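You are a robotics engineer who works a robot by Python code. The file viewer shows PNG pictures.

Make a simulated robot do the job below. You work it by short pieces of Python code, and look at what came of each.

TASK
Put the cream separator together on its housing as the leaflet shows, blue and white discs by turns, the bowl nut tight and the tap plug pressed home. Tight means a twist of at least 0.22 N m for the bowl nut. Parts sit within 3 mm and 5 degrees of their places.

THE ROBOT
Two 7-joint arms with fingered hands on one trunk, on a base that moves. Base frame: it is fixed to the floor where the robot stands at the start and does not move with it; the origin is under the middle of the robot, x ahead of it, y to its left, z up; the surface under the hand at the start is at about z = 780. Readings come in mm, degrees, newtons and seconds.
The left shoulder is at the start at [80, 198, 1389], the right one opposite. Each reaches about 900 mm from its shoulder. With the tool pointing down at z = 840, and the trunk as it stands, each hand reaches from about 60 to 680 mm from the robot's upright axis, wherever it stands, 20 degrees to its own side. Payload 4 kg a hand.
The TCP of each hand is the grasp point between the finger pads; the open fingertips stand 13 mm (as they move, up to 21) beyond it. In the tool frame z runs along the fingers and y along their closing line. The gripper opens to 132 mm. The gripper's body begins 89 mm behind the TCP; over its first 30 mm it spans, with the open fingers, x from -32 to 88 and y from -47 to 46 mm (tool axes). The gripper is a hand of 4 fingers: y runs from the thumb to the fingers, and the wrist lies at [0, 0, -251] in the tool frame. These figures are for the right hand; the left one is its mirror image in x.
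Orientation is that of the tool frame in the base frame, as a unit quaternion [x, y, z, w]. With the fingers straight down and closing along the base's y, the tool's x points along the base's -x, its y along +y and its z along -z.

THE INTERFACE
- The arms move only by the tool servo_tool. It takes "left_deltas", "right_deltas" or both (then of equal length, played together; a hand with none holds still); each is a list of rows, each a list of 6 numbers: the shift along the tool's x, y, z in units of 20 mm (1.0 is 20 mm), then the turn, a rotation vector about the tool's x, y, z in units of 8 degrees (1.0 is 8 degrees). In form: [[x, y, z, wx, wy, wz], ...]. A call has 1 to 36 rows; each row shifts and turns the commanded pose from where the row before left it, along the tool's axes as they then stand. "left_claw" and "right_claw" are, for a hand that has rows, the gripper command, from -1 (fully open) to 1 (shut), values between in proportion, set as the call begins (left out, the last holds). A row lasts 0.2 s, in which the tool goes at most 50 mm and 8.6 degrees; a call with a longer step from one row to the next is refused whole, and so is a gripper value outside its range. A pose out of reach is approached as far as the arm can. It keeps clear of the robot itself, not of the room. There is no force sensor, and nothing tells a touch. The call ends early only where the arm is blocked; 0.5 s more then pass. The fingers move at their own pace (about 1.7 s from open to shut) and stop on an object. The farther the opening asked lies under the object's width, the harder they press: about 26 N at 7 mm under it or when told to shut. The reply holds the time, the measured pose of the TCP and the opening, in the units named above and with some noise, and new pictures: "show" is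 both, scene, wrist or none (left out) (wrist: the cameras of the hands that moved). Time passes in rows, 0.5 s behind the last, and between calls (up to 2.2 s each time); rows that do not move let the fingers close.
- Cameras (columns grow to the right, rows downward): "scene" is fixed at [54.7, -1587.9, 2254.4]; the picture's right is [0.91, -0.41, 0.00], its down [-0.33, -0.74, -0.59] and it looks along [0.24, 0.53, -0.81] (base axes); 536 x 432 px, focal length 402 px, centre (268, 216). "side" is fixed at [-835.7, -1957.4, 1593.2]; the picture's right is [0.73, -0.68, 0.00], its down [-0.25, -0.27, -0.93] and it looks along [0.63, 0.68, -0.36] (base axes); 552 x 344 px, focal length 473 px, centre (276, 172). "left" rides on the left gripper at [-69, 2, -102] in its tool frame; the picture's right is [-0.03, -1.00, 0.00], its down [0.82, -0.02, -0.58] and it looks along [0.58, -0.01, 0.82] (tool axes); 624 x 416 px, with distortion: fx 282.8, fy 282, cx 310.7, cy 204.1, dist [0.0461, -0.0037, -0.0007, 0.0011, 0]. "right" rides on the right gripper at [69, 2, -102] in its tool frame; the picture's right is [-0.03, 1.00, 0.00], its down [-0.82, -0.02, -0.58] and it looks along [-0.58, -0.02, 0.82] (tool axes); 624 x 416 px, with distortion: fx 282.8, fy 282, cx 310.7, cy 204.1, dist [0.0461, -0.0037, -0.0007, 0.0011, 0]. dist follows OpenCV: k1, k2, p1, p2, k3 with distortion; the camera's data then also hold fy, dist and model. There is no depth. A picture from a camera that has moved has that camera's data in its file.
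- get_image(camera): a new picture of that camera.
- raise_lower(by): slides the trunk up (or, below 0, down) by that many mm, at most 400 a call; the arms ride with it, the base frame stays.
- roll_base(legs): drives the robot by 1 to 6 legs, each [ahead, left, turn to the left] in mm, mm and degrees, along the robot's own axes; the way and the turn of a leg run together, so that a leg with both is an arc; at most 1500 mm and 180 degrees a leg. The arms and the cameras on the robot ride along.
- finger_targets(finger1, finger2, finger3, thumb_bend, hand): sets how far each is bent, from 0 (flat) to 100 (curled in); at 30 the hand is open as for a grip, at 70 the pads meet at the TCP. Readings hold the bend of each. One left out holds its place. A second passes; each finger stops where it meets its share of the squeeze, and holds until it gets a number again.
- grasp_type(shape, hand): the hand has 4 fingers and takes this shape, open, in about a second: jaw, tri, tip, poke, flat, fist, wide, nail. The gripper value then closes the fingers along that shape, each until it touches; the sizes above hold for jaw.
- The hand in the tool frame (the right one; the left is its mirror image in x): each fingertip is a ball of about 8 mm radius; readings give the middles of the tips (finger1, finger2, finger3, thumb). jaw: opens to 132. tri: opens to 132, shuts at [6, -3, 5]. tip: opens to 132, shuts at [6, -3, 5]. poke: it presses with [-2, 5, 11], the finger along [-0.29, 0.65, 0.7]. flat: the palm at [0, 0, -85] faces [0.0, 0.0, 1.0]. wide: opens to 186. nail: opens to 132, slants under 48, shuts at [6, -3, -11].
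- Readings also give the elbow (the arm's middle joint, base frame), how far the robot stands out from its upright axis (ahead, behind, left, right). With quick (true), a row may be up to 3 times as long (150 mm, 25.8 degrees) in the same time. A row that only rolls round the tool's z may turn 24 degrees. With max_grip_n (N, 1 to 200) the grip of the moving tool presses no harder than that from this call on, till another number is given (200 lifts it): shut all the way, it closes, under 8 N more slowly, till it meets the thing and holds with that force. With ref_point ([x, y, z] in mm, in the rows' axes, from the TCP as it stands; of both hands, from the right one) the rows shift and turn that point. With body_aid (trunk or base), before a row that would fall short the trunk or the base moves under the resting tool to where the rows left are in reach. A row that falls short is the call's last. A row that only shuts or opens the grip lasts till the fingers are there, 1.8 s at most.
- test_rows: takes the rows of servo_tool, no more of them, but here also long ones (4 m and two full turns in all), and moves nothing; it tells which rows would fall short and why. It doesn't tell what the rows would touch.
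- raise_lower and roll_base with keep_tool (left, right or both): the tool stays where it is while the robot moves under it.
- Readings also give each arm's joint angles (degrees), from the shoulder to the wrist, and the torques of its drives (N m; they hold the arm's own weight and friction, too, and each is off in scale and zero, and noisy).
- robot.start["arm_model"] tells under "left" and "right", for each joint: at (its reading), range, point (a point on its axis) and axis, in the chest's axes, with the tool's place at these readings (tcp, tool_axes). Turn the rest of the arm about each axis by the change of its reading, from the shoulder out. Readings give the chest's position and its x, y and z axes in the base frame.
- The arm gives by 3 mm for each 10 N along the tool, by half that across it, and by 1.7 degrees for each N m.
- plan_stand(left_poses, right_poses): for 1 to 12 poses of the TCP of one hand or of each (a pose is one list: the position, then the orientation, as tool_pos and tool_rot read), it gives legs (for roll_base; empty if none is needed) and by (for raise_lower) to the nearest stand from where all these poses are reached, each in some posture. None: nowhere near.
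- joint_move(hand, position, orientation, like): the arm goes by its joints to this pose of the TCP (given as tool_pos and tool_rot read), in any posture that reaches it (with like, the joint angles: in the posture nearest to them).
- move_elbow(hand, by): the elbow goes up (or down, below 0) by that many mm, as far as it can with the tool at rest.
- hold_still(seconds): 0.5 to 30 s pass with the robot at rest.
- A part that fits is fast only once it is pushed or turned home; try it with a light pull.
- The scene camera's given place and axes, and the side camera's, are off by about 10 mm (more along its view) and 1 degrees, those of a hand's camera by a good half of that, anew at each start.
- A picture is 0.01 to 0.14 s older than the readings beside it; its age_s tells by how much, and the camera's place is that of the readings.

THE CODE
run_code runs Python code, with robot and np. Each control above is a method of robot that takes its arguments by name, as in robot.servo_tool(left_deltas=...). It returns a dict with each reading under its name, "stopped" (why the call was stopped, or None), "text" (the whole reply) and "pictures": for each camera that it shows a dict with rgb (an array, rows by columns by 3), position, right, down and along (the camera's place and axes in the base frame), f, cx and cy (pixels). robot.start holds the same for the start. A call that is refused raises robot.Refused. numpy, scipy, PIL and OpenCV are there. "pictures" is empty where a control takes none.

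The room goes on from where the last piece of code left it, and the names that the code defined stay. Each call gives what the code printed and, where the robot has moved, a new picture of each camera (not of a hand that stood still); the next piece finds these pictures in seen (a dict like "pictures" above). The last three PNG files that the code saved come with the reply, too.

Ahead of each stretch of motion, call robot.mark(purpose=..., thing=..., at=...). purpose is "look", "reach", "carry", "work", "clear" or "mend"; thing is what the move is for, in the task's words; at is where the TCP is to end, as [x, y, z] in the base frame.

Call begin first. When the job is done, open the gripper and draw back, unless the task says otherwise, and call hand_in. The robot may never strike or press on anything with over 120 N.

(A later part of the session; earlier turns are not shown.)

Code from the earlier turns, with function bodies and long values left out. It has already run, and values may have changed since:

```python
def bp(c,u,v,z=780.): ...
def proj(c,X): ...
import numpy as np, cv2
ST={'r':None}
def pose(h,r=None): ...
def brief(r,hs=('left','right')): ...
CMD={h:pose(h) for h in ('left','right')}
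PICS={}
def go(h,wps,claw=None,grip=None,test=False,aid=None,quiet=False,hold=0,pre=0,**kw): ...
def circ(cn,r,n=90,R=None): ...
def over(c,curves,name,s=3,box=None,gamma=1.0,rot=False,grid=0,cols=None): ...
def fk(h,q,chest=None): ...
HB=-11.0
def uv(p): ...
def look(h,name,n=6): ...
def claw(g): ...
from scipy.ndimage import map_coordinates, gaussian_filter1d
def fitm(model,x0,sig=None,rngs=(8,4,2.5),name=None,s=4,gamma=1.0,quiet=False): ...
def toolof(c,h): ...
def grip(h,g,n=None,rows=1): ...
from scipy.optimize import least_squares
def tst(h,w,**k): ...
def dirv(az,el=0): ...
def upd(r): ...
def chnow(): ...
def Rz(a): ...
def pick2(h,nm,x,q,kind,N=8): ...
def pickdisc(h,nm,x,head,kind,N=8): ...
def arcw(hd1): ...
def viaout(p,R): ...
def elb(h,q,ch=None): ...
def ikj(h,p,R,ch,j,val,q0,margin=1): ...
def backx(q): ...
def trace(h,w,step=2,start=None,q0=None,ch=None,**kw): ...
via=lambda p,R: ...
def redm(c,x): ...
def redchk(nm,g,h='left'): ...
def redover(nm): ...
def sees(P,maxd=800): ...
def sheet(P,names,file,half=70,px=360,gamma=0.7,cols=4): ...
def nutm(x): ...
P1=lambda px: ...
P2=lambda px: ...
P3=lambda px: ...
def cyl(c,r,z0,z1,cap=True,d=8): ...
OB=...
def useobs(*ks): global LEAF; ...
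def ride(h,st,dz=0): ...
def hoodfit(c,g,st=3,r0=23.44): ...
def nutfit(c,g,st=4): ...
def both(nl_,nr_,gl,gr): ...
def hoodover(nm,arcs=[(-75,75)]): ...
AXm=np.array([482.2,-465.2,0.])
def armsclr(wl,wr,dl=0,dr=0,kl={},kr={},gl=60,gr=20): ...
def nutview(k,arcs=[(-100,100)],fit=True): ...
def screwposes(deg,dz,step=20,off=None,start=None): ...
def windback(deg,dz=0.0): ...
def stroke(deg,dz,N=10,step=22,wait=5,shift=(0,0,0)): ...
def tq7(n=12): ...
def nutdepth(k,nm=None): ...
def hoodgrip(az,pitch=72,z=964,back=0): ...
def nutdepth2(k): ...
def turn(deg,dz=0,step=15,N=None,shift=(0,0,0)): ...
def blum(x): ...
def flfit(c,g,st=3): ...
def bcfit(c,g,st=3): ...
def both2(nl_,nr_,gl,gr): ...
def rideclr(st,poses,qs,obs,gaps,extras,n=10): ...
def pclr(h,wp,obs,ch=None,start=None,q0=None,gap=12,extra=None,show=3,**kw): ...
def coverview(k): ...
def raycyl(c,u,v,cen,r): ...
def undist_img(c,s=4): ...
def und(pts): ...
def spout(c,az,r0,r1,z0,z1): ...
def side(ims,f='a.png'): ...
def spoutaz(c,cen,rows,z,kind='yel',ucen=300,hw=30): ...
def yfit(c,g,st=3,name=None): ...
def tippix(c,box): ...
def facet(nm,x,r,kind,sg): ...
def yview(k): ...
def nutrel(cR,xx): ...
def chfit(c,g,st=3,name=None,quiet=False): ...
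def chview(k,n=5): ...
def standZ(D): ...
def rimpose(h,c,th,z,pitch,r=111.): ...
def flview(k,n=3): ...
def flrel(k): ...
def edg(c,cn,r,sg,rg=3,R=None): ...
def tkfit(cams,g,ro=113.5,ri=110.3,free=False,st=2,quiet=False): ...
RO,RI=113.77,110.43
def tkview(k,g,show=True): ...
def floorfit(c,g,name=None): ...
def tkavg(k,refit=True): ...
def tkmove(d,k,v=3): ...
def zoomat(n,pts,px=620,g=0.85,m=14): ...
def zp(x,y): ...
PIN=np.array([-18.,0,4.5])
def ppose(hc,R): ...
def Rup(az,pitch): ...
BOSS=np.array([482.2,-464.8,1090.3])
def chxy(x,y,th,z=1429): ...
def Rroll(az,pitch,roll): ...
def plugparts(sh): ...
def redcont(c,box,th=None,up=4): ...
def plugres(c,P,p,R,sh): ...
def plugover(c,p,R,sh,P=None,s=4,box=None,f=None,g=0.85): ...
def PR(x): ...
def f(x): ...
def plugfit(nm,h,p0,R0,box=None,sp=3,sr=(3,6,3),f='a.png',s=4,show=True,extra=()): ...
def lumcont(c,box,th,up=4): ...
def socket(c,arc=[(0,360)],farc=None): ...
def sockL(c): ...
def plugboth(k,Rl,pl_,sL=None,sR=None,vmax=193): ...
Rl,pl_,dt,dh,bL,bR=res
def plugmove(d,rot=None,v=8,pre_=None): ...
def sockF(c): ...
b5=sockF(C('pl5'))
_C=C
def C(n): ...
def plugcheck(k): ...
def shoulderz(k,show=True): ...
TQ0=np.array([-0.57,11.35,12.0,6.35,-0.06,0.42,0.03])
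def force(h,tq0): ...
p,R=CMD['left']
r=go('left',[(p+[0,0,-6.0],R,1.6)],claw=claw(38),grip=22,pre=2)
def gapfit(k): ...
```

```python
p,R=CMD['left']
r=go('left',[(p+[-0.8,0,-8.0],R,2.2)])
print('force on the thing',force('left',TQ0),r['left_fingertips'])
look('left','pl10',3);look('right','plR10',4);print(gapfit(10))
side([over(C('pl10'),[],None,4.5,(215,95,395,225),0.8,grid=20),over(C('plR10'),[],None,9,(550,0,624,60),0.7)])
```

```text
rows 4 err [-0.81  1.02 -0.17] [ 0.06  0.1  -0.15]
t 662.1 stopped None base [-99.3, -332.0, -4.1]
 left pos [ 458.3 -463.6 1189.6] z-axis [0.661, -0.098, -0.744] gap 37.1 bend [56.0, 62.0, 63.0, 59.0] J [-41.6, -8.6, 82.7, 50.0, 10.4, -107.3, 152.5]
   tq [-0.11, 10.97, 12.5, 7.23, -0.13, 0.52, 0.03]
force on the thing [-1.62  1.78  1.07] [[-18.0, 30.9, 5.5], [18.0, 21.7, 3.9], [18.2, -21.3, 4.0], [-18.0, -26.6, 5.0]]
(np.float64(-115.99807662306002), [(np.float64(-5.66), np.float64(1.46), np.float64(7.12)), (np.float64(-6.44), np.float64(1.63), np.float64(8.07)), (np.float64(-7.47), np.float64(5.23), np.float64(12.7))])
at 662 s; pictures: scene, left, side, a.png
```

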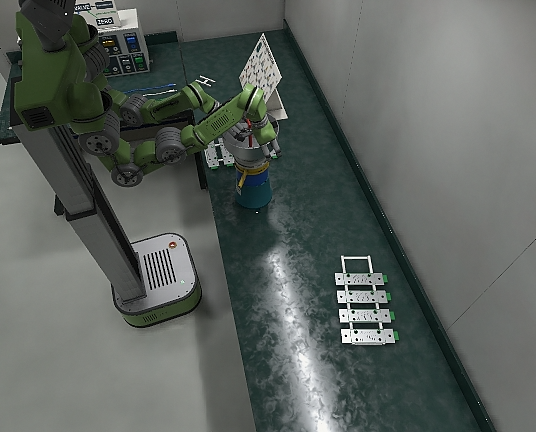

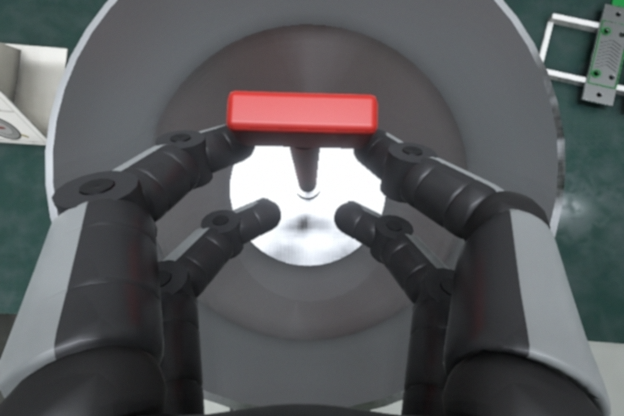

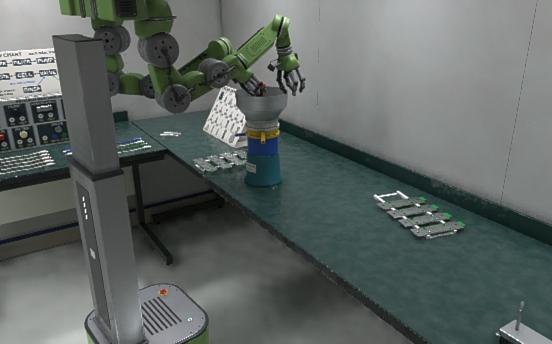

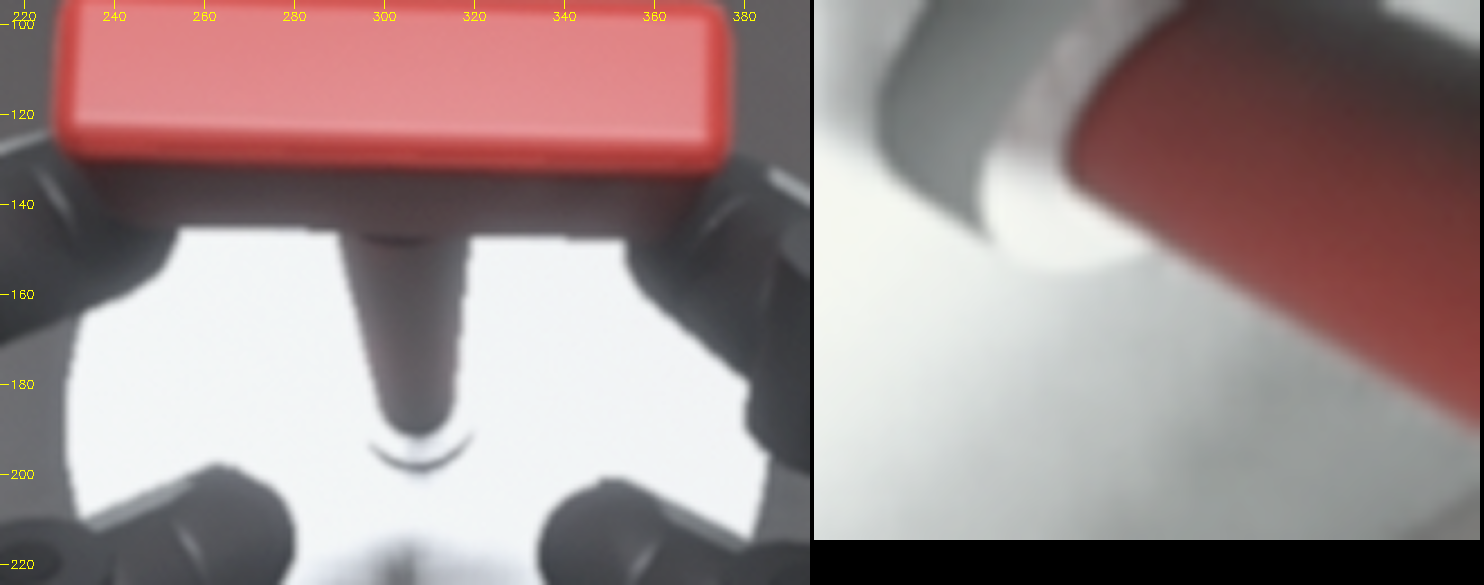

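```python
p,R=CMD['left']
pin=p+R.apply(PIN)
Tm=toolof(PICS['pl10'],'left');b10=sockF(C('pl10'))+(bL-b5);print(b10,Tm[0]+Tm[1].apply(PIN))
dxy=(b10-(Tm[0]+Tm[1].apply(PIN)))*[1,1,0];print(dxy)
RV=Rup(-10.3,30)
robot.mark(purpose='work',thing='tap plug',at=[466,-462,1222])
wp=[(p+[0,0,22],R,12),(*ppose(pin+dxy+[0,0,1241-pin[2]],RV),10)]
trace('left',wp,blend=6)
r=go('left',wp,claw=claw(64),pre=3,blend=6)
print(r['left_fingertips'])
look('left','pl11',3);look('right','plR11',4);print(gapfit(11))
side([over(C('pl11'),[],None,4.5,(215,75,395,225),0.8,grid=20),over(C('plR11'),[],None,9,(550,0,624,60),0.7)])
```

```text
fit [482.78, -465.81] n [11] med [0.25]
[ 482.63 -465.74 1090.3 ] [ 477.85 -468.05 1199.96]
[ 4.78  2.31 -0.  ]
0 [ 459. -465. 1198.] [ -42.   -7.   83.   49.   11. -108.  153.]  
2 [ 460. -464. 1217.] [ -41.   -2.   82.   47.   16. -114.  154.]  
4 [ 462. -462. 1233.] [ -38.    8.   82.   39.   28. -126.  159.]  
5 [ 462. -462. 1236.] [ -37.   10.   82.   37.   30. -128.  160.]  
rows 9 err [-0.07  0.02 -0.4 ] [ 0.   -0.03  0.08]
t 665.3 stopped None base [-99.3, -332.0, -4.1]
 left pos [ 462.4 -462.  1235.5] z-axis [0.492, -0.089, -0.866] gap 63.5 bend [50.0, 51.0, 51.0, 51.0] J [-37.6, 7.7, 87.1, 32.6, 28.5, -125.2, 158.9]
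   tq [-0.69, 12.21, 11.17, 6.42, 0.06, 0.34, 0.04]
[[-18.8, 40.8, 6.2], [17.9, 38.9, 5.4], [18.2, -38.5, 4.6], [-17.7, -39.9, 5.0]]
(np.float64(-115.99807662306002), [(np.float64(-6.09), np.float64(1.03), np.float64(7.12)), (np.float64(-6.69), np.float64(0.77), np.float64(7.47)), (np.float64(-7.64), np.float64(0.0), np.float64(7.64))])
at 665 s; pictures: scene, left, side, a.png
```

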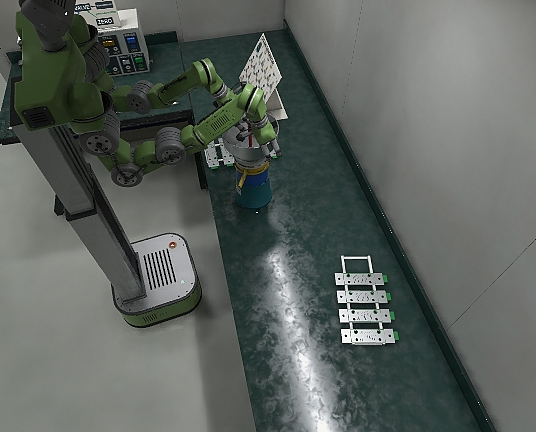

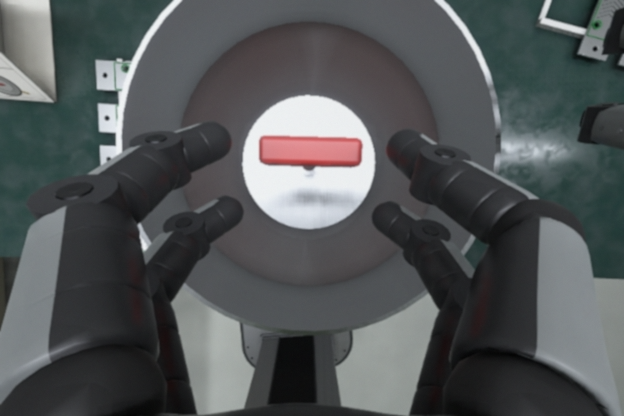

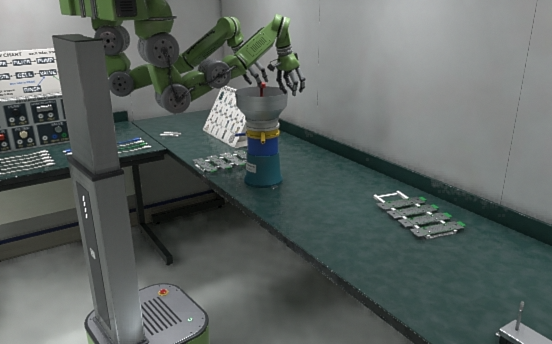

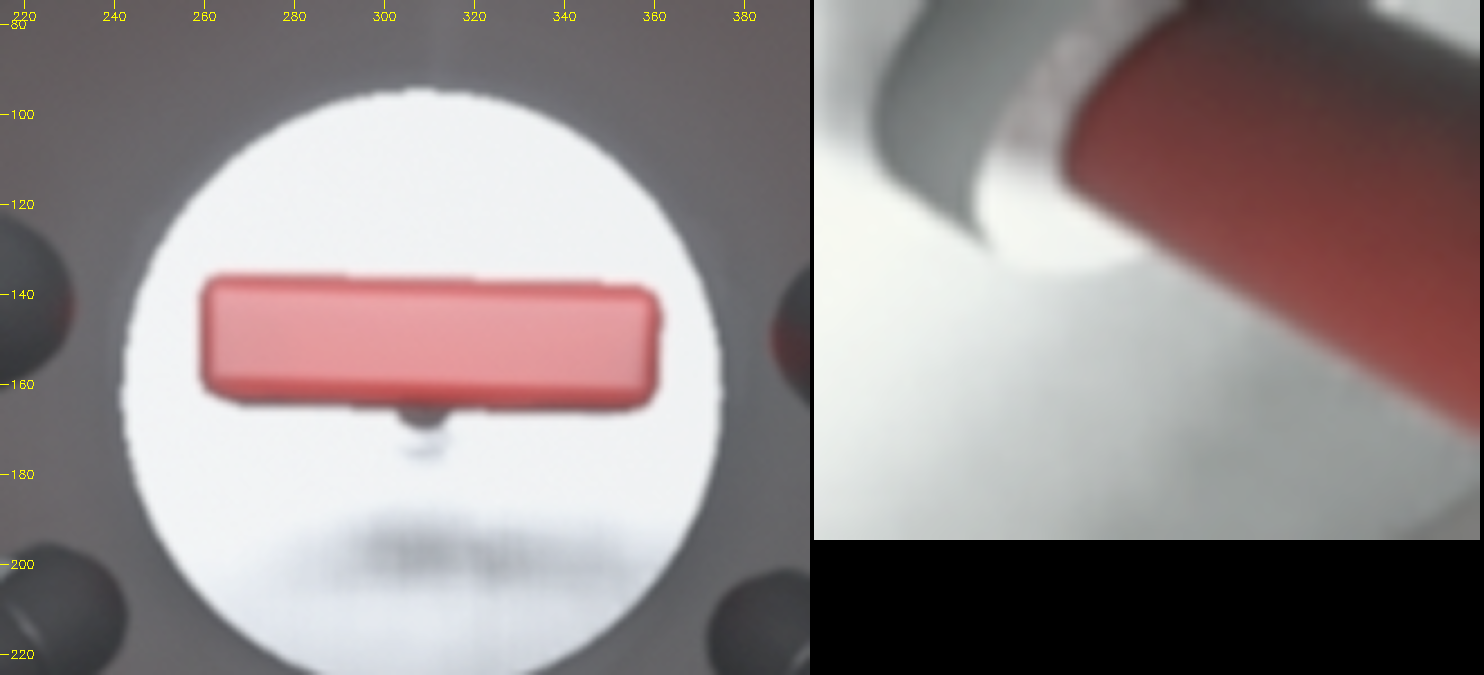

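```python
def handletop(k,box,z=1219.5):
    c=C('pl%d'%k);P=redcont(c,box,th=0.2);W=np.array([bp(c,u,v,z) for u,v in P])[:,:2]
    (cx,cy),(w,h),ang=cv2.minAreaRect(W.astype(np.float32))
    if w<h: w,h,ang=h,w,ang+90
    f=fitm(lambda x:[(c,[x[0],x[1],BOSS[2]-14.3],x[2],'lum',1,[(0,360)])],[481.5,-465.3,65.6],sig=[3,3,1],rngs=(4,2.5,2))
    print('handle',round(cx,2),round(cy,2),'size %.1f %.1f az %.1f'%(w,h,ang%180),'rel floor centre',np.array([cx,cy])-f[:2]);return np.array([cx,cy,1221.])
HT=handletop(11,[250,128,372,172])
T=toolof(PICS['pl11'],'left');print('pinch point',T[0]+T[1].apply([-18,0,5]))
def stemdir(k):
    c=C('plR%d'%k);im=np.asarray(c['rgb'],float)[...,1];o=[]
    for u in range(584,622,3):
        col=gaussian_filter1d(im[:,u],0.8,order=1);v0=int(22+(u-580)*0.62);w=np.clip(col[v0-5:v0+6],0,None)**2;o.append((u,(w*np.arange(v0-5,v0+6)).sum()/w.sum()))
    o=np.array(o);a=np.polyfit(o[:,0]-580,o[:,1],1)
    cam=np.array(c['position']);v=bR-cam;v[2]=0;v/=np.linalg.norm(v);n=np.array([v[1],-v[0],0])
    e=proj(c,np.array([bR+n*7.1,bR+n*7.1+[0,0,35]]));return np.round(a,3),round((e[1,1]-e[0,1])/(e[1,0]-e[0,0]),3)
for k in (8,9,10,11): print(k,stemdir(k))
```

```text
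fit [480.12, -466.33, 65.49] n [72] med [0.08]
handle 479.45 -466.24 size 49.8 14.4 az 80.6 rel floor centre [-0.67  0.09]
pinch point [ 479.73 -466.24 1241.41]
8 (array([ 0.59, 22.64]), np.float64(0.596))
9 (array([ 0.59, 24.11]), np.float64(0.596))
10 (array([ 0.59, 21.75]), np.float64(0.596))
11 (array([ 0.59, 22.39]), np.float64(0.596))
at 665 s; pictures: none, as the robot has not moved
```

```python
TQ0=np.array(ST['r']['left_joint torques'])
p,R=CMD['left']
r=go('left',[(p+[-0.5,0,-10],R,4),(p+[-0.8,0,-19],R,2.5)],claw=claw(6),pre=4,blend=2)
print('force on the thing',force('left',TQ0),r['left_fingertips'])
look('left','pl12',3);look('right','plR12',4);print(gapfit(12),stemdir(12))
side([over(C('pl12'),[],None,4.5,(215,75,395,225),0.8,grid=20),over(C('plR12'),[],None,9,(550,0,624,60),0.7)])
```

```text
rows 11 err [-0.47  3.32 12.2 ] [-0.46 -1.08  0.1 ]
t 669.3 stopped None base [-99.3, -332.0, -4.1]
 left pos [ 461.2 -458.7 1229.1] z-axis [0.508, -0.095, -0.856] gap 6.8 bend [69.0, 68.0, 68.0, 68.0] J [-37.7, 5.6, 86.8, 34.4, 26.8, -122.8, 157.9]
   tq [-1.6, 1.58, 3.07, -0.76, 1.35, -0.35, 0.02]
force on the thing [ -6.33   2.09 -16.24] [[-17.7, 11.9, 4.8], [17.8, 11.0, 4.6], [18.2, -10.4, 5.4], [-19.0, -10.9, 5.2]]
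(np.float64(-115.99807662306002), [(np.float64(-7.04), np.float64(-1.12), np.float64(5.92)), (np.float64(-7.72), np.float64(-1.37), np.float64(6.35)), (np.float64(-8.67), np.float64(-2.06), np.float64(6.61))]) (array([ 0.6 , 25.43]), np.float64(0.596))
at 669 s; pictures: scene, left, side, a.png
```

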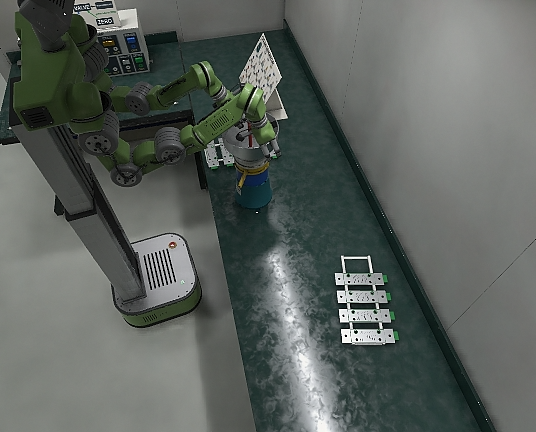

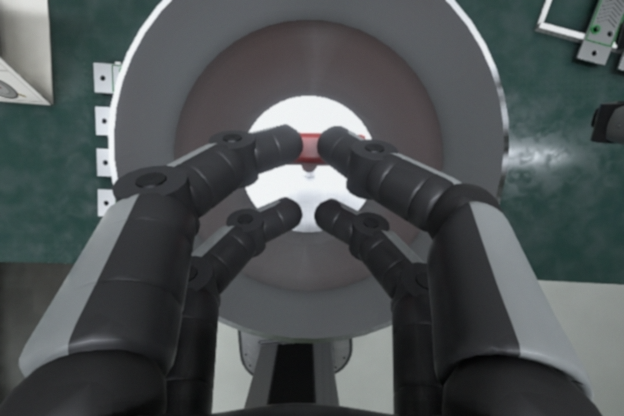

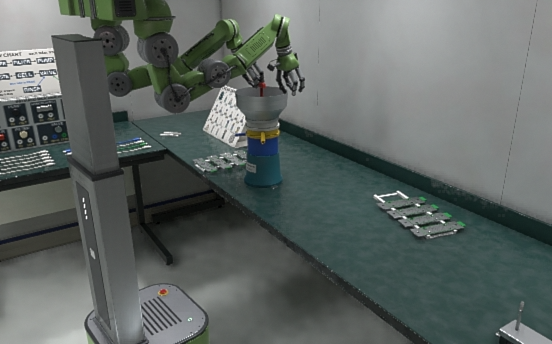

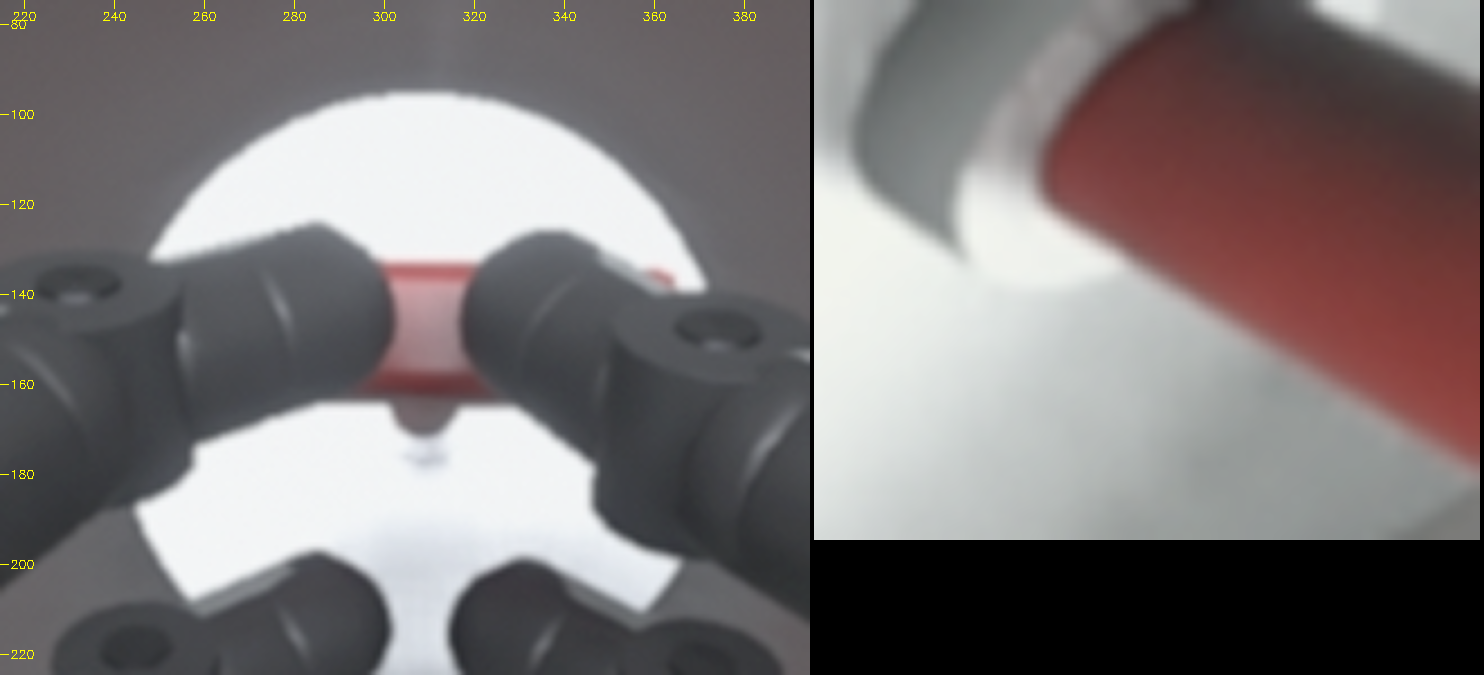

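```python
p,R=CMD['left']
r=go('left',[(p+[0,-0.8,-6],R,2.5)])
print('force on the thing',force('left',TQ0),r['left_fingertips'])
look('right','plR13',4);print(gapfit(13),stemdir(13))
r=go('left',[(p+[0,0,17],R,6)])
look('left','pl14',3);look('right','plR14',4);print(gapfit(14),stemdir(14))
cam=np.array(C('plR14')['position']);v=bR-cam;v[2]=0;v/=np.linalg.norm(v);n=np.array([v[1],-v[0],0])
for rr in (6.5,7,7.25):
    e=proj(C('plR14'),np.array([bR+n*rr+[0,0,3],bR+n*rr+[0,0,35]]));m=(e[1,1]-e[0,1])/(e[1,0]-e[0,0]);print(rr,e[0,1]+m*(580-e[0,0]))
side([over(C('plR%d'%k),[],None,7,(550,0,624,60),0.7) for k in (11,13,14)])
```

```text
rows 3 err [-0.57  4.42 18.2 ] [-0.89 -1.84  0.13]
t 670.4 stopped None base [-99.3, -332.0, -4.1]
 left pos [ 461.1 -458.4 1229.1] z-axis [0.52, -0.102, -0.848] gap 5.9 bend [69.0, 68.0, 68.0, 68.0] J [-37.7, 5.0, 86.6, 35.1, 25.9, -121.7, 157.4]
   tq [-1.87, -4.78, -2.53, -5.06, 2.07, -0.66, 0.01]
force on the thing [ -7.38   2.12 -26.88] [[-18.1, 9.4, 4.8], [17.8, 11.0, 4.6], [18.2, -10.4, 5.4], [-19.0, -10.9, 5.2]]
(np.float64(-115.99807662306002), [(np.float64(-8.32), np.float64(-2.49), np.float64(5.83)), (np.float64(-9.18), np.float64(-3.17), np.float64(6.01)), (np.float64(-10.13), np.float64(-3.43), np.float64(6.69))]) (array([ 0.61, 26.28]), np.float64(0.596))
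rows 4 err [1.33 2.02 0.4 ] [0.15 0.07 0.  ]
t 671.7 stopped None base [-99.3, -332.0, -4.1]
 left pos [ 463.  -460.  1234.3] z-axis [0.491, -0.087, -0.867] gap 5.4 bend [67.0, 69.0, 68.0, 68.0] J [-37.6, 7.4, 87.6, 32.1, 28.3, -124.9, 158.9]
   tq [-0.47, 12.6, 11.73, 6.46, 0.1, 0.27, 0.06]
(np.float64(-115.99807662306002), [(np.float64(-5.66), np.float64(1.8), np.float64(7.47)), (np.float64(-6.44), np.float64(1.8), np.float64(8.24)), (np.float64(-7.47), np.float64(5.92), np.float64(13.39))]) (array([ 0.58, 21.73]), np.float64(0.596))
6.5 22.01235604072158
7 23.406591258821088
7.25 24.10466543821943
at 672 s; pictures: scene, left, side, a.png
```

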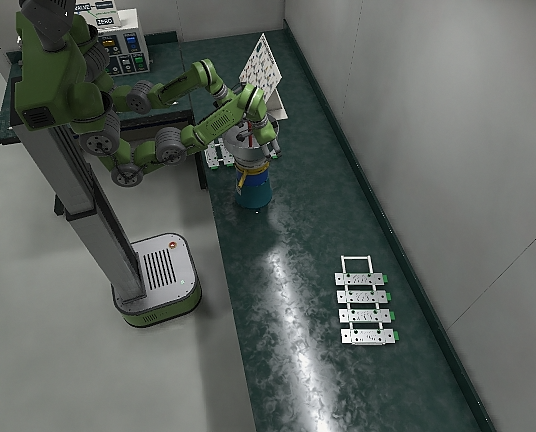

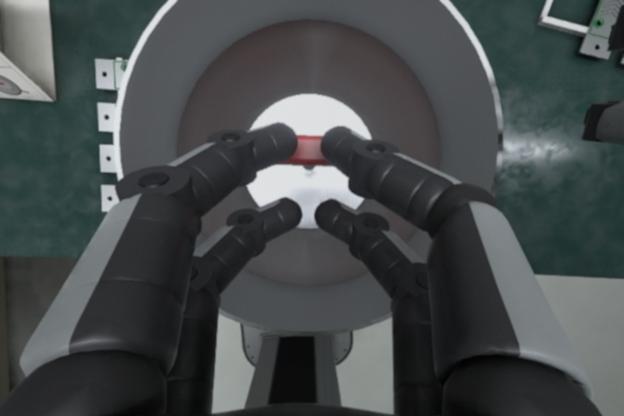

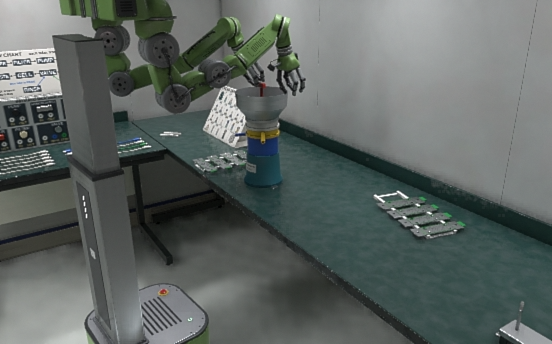

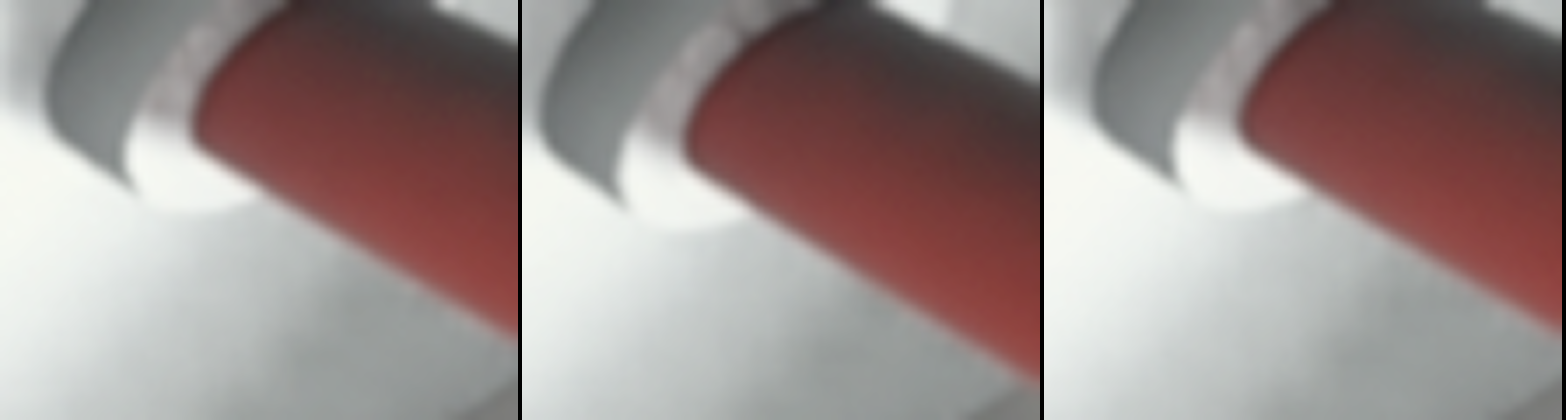

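```python
def reg(k,ref,mask):
    A=np.asarray(C('plR%d'%ref)['rgb'],float)[...,1];B=np.asarray(C('plR%d'%k)['rgb'],float)[...,1]
    ys,xs=np.nonzero(mask)
    def f(x): return map_coordinates(B,[ys+x[1],xs+x[0]],order=3,mode='nearest')*x[2]+x[3]-A[ys,xs]
    best=min((least_squares(f,[dx,dy,1,0],loss='soft_l1',f_scale=5) for dx,dy in((0,0),(-3,3),(4,3))),key=lambda s:s.cost);return best.x[:2]
mB=np.zeros((416,624),bool);mB[6:32,552:573]=True;mB[27:33,568:580]=True
mS=np.zeros((416,624),bool);mS[8:23,574:586]=True;mS[20:26,576:586]=True
d=proj(C('plR11'),np.array([bR,bR+[0,0,1.]]));d=d[1]-d[0];print('px per mm up',d)
for k in (7,8,9,10,12,13,14):
    a=reg(k,11,mB);b=reg(k,11,mS);e=b-a;print(k,'socket shift',a,'shoulder - socket px',e,'up mm %.2f'%(e@d/(d@d)),'side %.2f'%((e[0]*d[1]-e[1]*d[0])/np.linalg.norm(d)))
a=reg(5,11,mB);print(a)
side([over(C('plR%d'%k),[circ(bR,6.6,24)],None,12,(565,0,610,36),0.6) for k in (5,11,14)])
```

```text
px per mm up [1.03 0.55]
7 socket shift [-0.06  0.2 ] shoulder - socket px [ 0.34 -0.38] up mm 0.11 side 0.50
8 socket shift [-0.03  0.27] shoulder - socket px [-0.04  0.03] up mm -0.01 side -0.05
9 socket shift [-1.    0.94] shoulder - socket px [-0.03  0.18] up mm 0.05 side -0.17
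10 socket shift [ 0.47 -0.24] shoulder - socket px [-0.05 -0.12] up mm -0.09 side 0.08
12 socket shift [-2.16  1.58] shoulder - socket px [-0.17  0.18] up mm -0.06 side -0.24
13 socket shift [-3.97  2.4 ] shoulder - socket px [-0.38  0.21] up mm -0.21 side -0.37
14 socket shift [ 0.49 -0.35] shoulder - socket px [ 0.01 -0.01] up mm 0.00 side 0.01
[-0.31  0.01]
at 672 s; pictures: a.png
```

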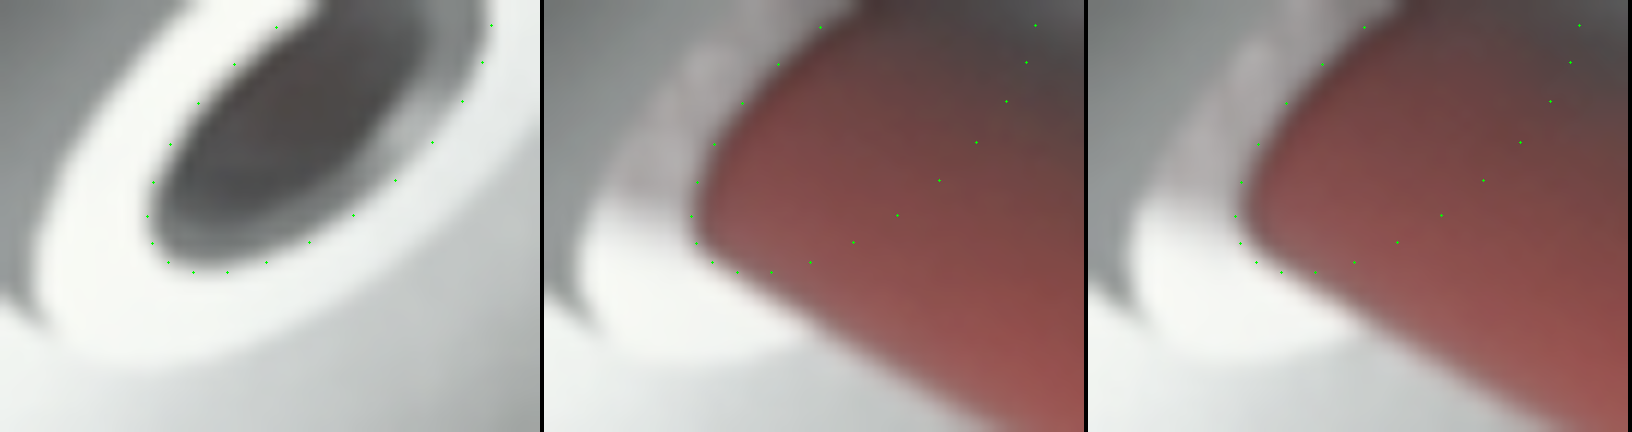

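```python
p,R=CMD['left']
robot.mark(purpose='work',thing='tap plug',at=[462,-461,1208])
r=go('left',[(p+[0.3,0,-27],R,10)],claw=claw(64),pre=4)
r=grip('left',40,12,rows=4)
TQ1=np.array(r['left_joint torques'])
look('left','pl15',3);look('right','plR15',4)
p,R=CMD['left']
r=go('left',[(p+[0,0,3.5],R,1.5)])
print('force on the thing',force('left',TQ1),r['left_fingertips'])
look('left','pl16',3);look('right','plR16',4)
for k in (15,16):
    a=reg(k,11,mB);print(k,'socket shift',a)
side([over(C('plR%d'%k),[],None,9,(550,0,624,60),0.7) for k in (15,16)])
side([over(C('pl%d'%k),[],None,4.5,(215,75,395,225),0.8,grid=20) for k in (15,16)],'b.png')
```

```text
rows 8 err [-0.07  2.32 -1.1 ] [ 0.05  0.19 -0.03]
t 674.6 stopped None base [-99.3, -332.0, -4.1]
 left pos [ 461.9 -459.7 1205.8] z-axis [0.489, -0.089, -0.868] gap 63.9 bend [51.0, 51.0, 51.0, 51.0] J [-37.7, 3.7, 86.3, 34.4, 26.1, -121.1, 157.3]
   tq [-0.37, 12.34, 11.9, 6.72, -0.03, 0.44, -0.01]
t 676.7 stopped None base [-99.3, -332.0, -4.1]
 left pos [ 461.7 -459.8 1206.3] z-axis [0.493, -0.087, -0.866] gap 41.7 bend [56.0, 61.0, 61.0, 56.0] J [-37.7, 3.7, 86.3, 34.4, 26.1, -121.1, 157.3]
   tq [-0.46, 12.89, 11.4, 5.89, -0.08, 0.25, 0.06]
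   tips [[-17.5, 31.0, 6.6], [17.6, 24.1, 3.8], [17.0, -22.8, 3.9], [-18.5, -30.9, 5.4]]
rows 3 err [-0.37  0.82 -2.1 ] [0.14 0.21 0.12]
t 677.8 stopped None base [-99.3, -332.0, -4.1]
 left pos [ 461.6 -461.2 1208.3] z-axis [0.489, -0.086, -0.868] gap 41.0 bend [56.0, 63.0, 63.0, 57.0] J [-37.6, 4.2, 86.4, 33.9, 26.5, -121.5, 157.4]
   tq [-0.1, 15.97, 14.37, 8.3, -0.3, 0.51, 0.01]
force on the thing [0.76 0.06 5.52] [[-17.5, 31.0, 6.6], [18.3, 20.9, 3.3], [17.9, -21.0, 2.3], [-18.5, -30.9, 5.4]]
15 socket shift [-0.01  0.39]
16 socket shift [0.46 0.62]
at 678 s; pictures: scene, left, side, a.png, b.png
```

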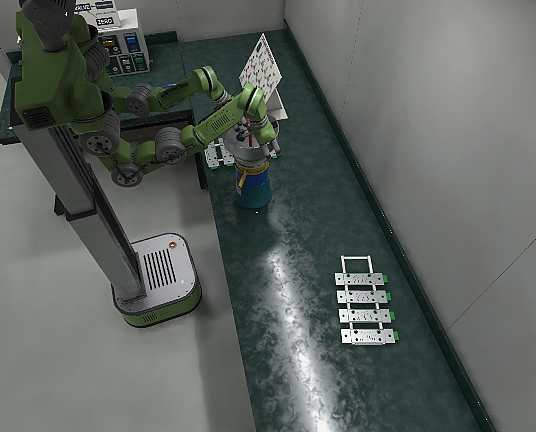

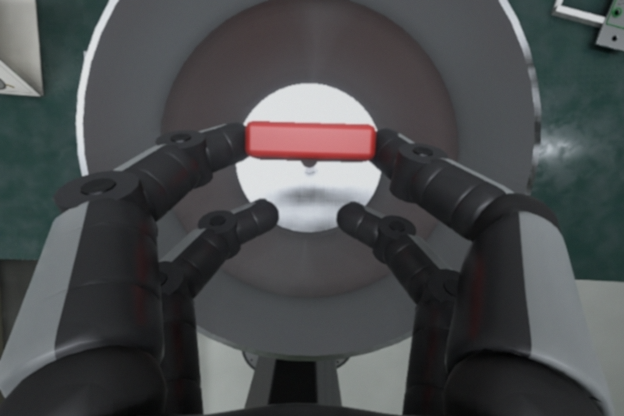

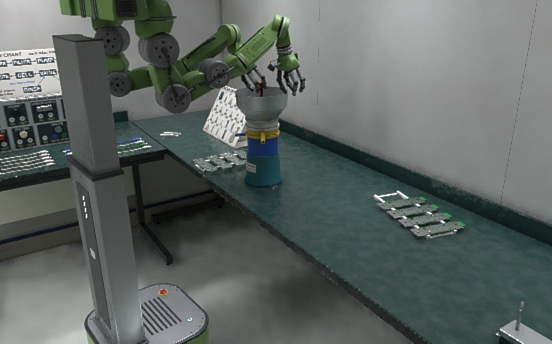

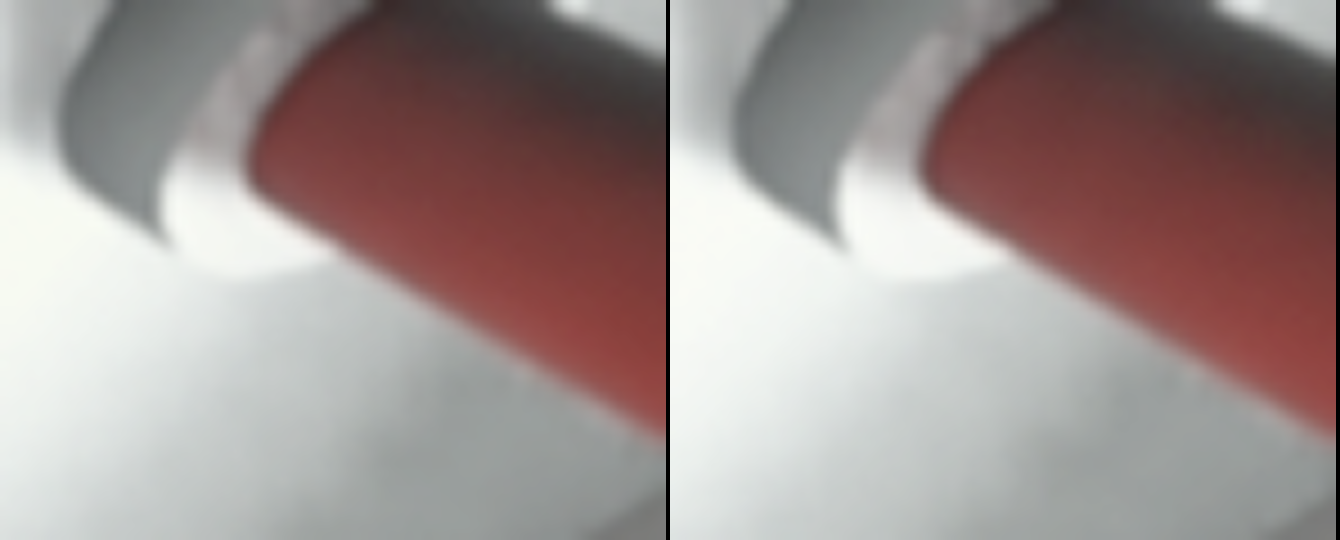

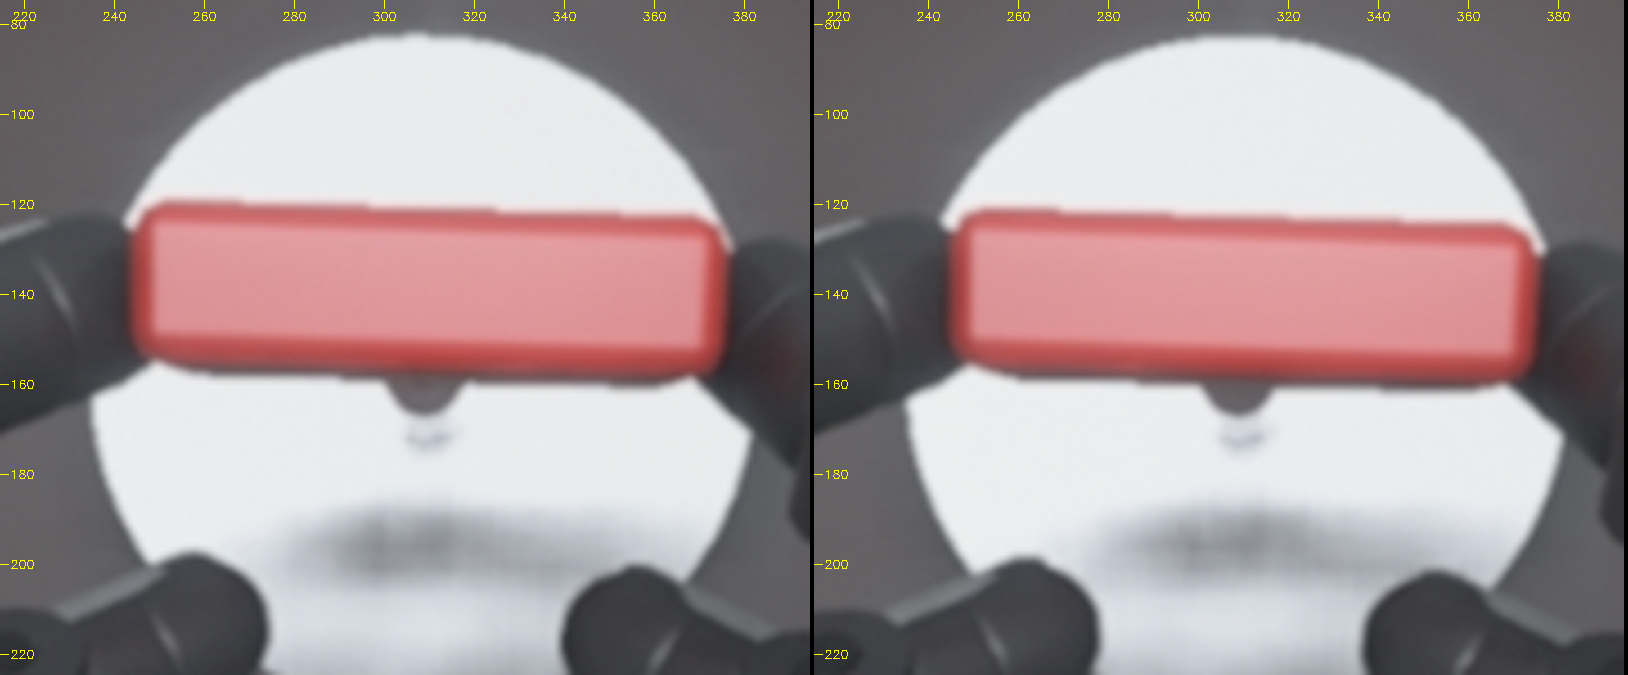

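```python
p,R=CMD['left']
r=go('left',[(p+[0,0,-3.2],R,3.2)],quiet=True)
robot.mark(purpose='clear',thing='tap plug',at=[230,-445,1265])
p,R=CMD['left']
wp=[(p+[0,0,30],R,14),(p+[-14,2.5,58],R,16)]
if tst('left',wp,blend=10) is not False:
    r=go('left',wp,claw=claw(76),pre=3,blend=10)
look('left','pl17',3);look('right','plR17',4)
HT=handletop(17,[255,120,365,200])
print('socket shift',reg(17,11,mB))
side([over(C('pl17'),[],None,2.2,(130,0,490,330),0.8,grid=20),over(C('plR17'),[],None,9,(550,0,624,60),0.7)])
x,y,hd=ST['r']['robot x, y, heading'];t=np.array([x,y,0])-dirv(hd)*220;U=uv(t)
OB['plug']=cyl(BOSS,25,1200,1222)
rideclr((U[0],U[1],hd-HB),{h:CMD[h] for h in CMD},{h:ST['r'][h+'_joint angles'] for h in CMD},['bluec','ycov','chcov','tanktop','plug'],{'left':76,'right':37},{})
```

```text
rows 8 err [-0.77  2.32 -0.1 ] [ 0.11 -0.04  0.11]
t 681.7 stopped None base [-99.3, -332.0, -4.1]
 left pos [ 447.2 -457.2 1265.1] z-axis [0.493, -0.087, -0.866] gap 75.8 bend [47.0, 47.0, 48.0, 47.0] J [-38.5, 9.3, 91.2, 30.8, 32.2, -132.1, 162.9]
   tq [-0.41, 13.19, 10.86, 5.63, 0.12, 0.3, 0.04]
fit [482.27, -465.09, 65.57] n [72] med [0.07]
handle 479.35 -464.54 size 49.9 12.0 az 81.7 rel floor centre [-2.92  0.55]
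socket shift [-1.41  2.45]
left ['42(9)', '49(9)', '58(9)', '58(9)', '63(9)', '73(9)', '84(9)', '94(9)', '107(9)', '123(9)', '140(9)'] end [ 309. -392. 1265.]
right ['34(9)', '34(9)', '38(9)', '42(9)', '46(9)', '52(9)', '61(9)', '72(9)', '85(9)', '100(9)', '116(9)'] end [ 385. -561. 1220.]
at 682 s; pictures: scene, left, side, a.png
```

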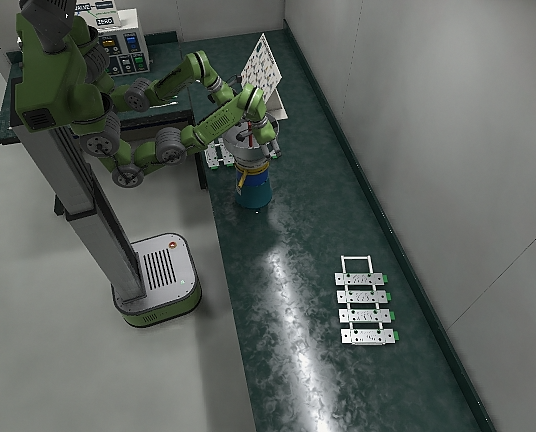

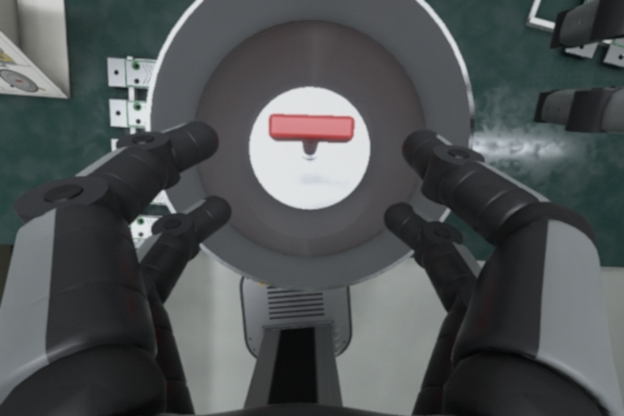

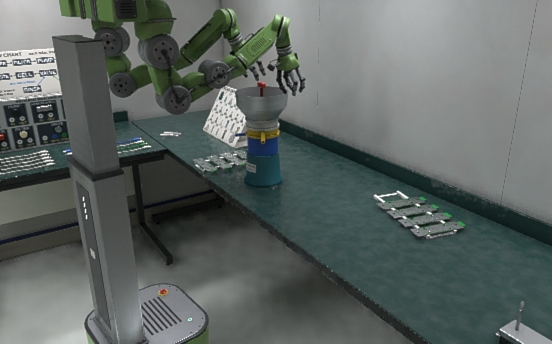

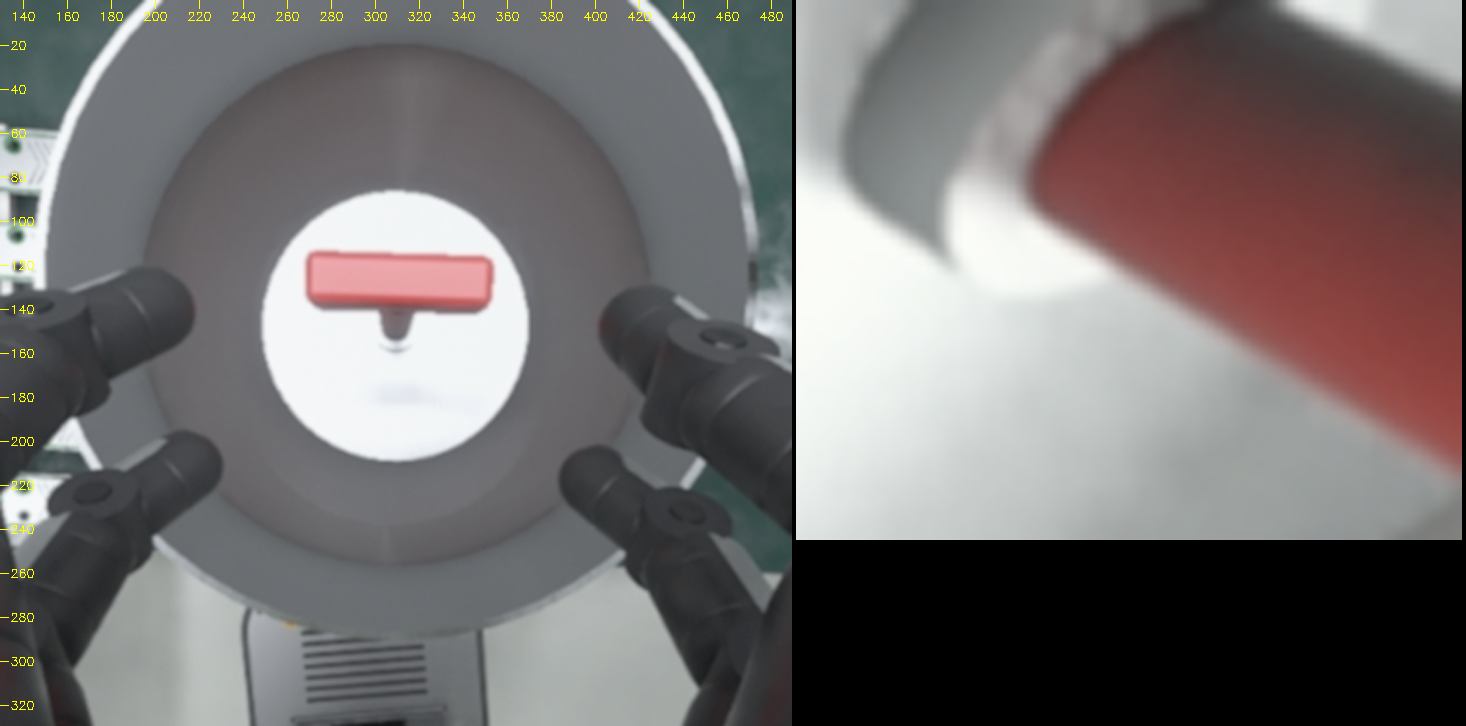

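```python
C=_C
HT=handletop(17,[255,105,365,150])
print(tkfit([C('pl17')],np.array([482.3,-465,1184.7]),RO,RI,st=2));print(tkfit([C('plR17')],np.array([482.3,-465,1184.7]),RO,RI,st=2))
r=upd(robot.roll_base(legs=[[-220,0,0]]));brief(r)
for hh in CMD: CMD[hh]=pose(hh)
cR=look('right','endR',5);cL=look('left','endL',5);s=look('scene','endS',6);sd=look('side','endD',6)
cur=[circ([482.3,-465,1184.7],113.8,120),circ([482.3,-465,1066.8],74.4),circ([482.3,-465,1033.3],74.4),circ([482.3,-465,1000],74.4),circ([482.3,-465,922],68.2),spout(AXm,229.7,68,162,1025,1012),spout(AXm,109.7,68,142,994,972)]
side([over(cR,cur,None,2.2,(300,0,624,416),0.8,rot=True),over(cL,cur,None,2.2,(130,0,490,300),0.8)])
side([over(s,[],None,7,(210,100,300,220),1.0),over(sd,[],None,7,(220,72,310,192),1.0)],'b.png')
```

```text
fit [482.27, -465.09, 65.57] n [72] med [0.07]
handle 481.16 -464.78 size 49.9 15.7 az 80.2 rel floor centre [-1.11  0.3 ]
tank [ 481.76 -464.89 1185.73   -0.18   -0.36  113.77  110.43] [(84, 0.16), (110, 0.1)]
[ 481.76 -464.89 1185.73   -0.18   -0.36  113.77  110.43]
tank [ 483.58 -463.26 1184.82    0.22    0.02  113.77  110.43] [(35, 0.25), (25, 0.16)]
[ 483.58 -463.26 1184.82    0.22    0.02  113.77  110.43]
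t 684.0 stopped None base [-315.1, -315.3, -4.0]
 left pos [ 226.9 -441.3 1266.5] z-axis [0.493, -0.087, -0.866] gap 75.8 bend [47.0, 47.0, 48.0, 47.0] J [-38.5, 9.4, 91.2, 30.7, 32.3, -132.2, 163.0]
   tq [-0.16, 12.89, 10.79, 5.64, 0.0, 0.34, 0.01]
 right pos [ 268.4 -626.  1219.3] z-axis [0.265, -0.02, -0.964] gap 36.8 bend [59.0, 59.0, 59.0, 58.0] J [9.0, 12.4, 89.5, 23.6, 58.7, -142.9, -41.6]
   tq [-1.08, 14.13, 10.52, 6.24, -0.01, 0.13, -0.15]
at 684 s; pictures: scene, right, left, side, a.png, b.png
```

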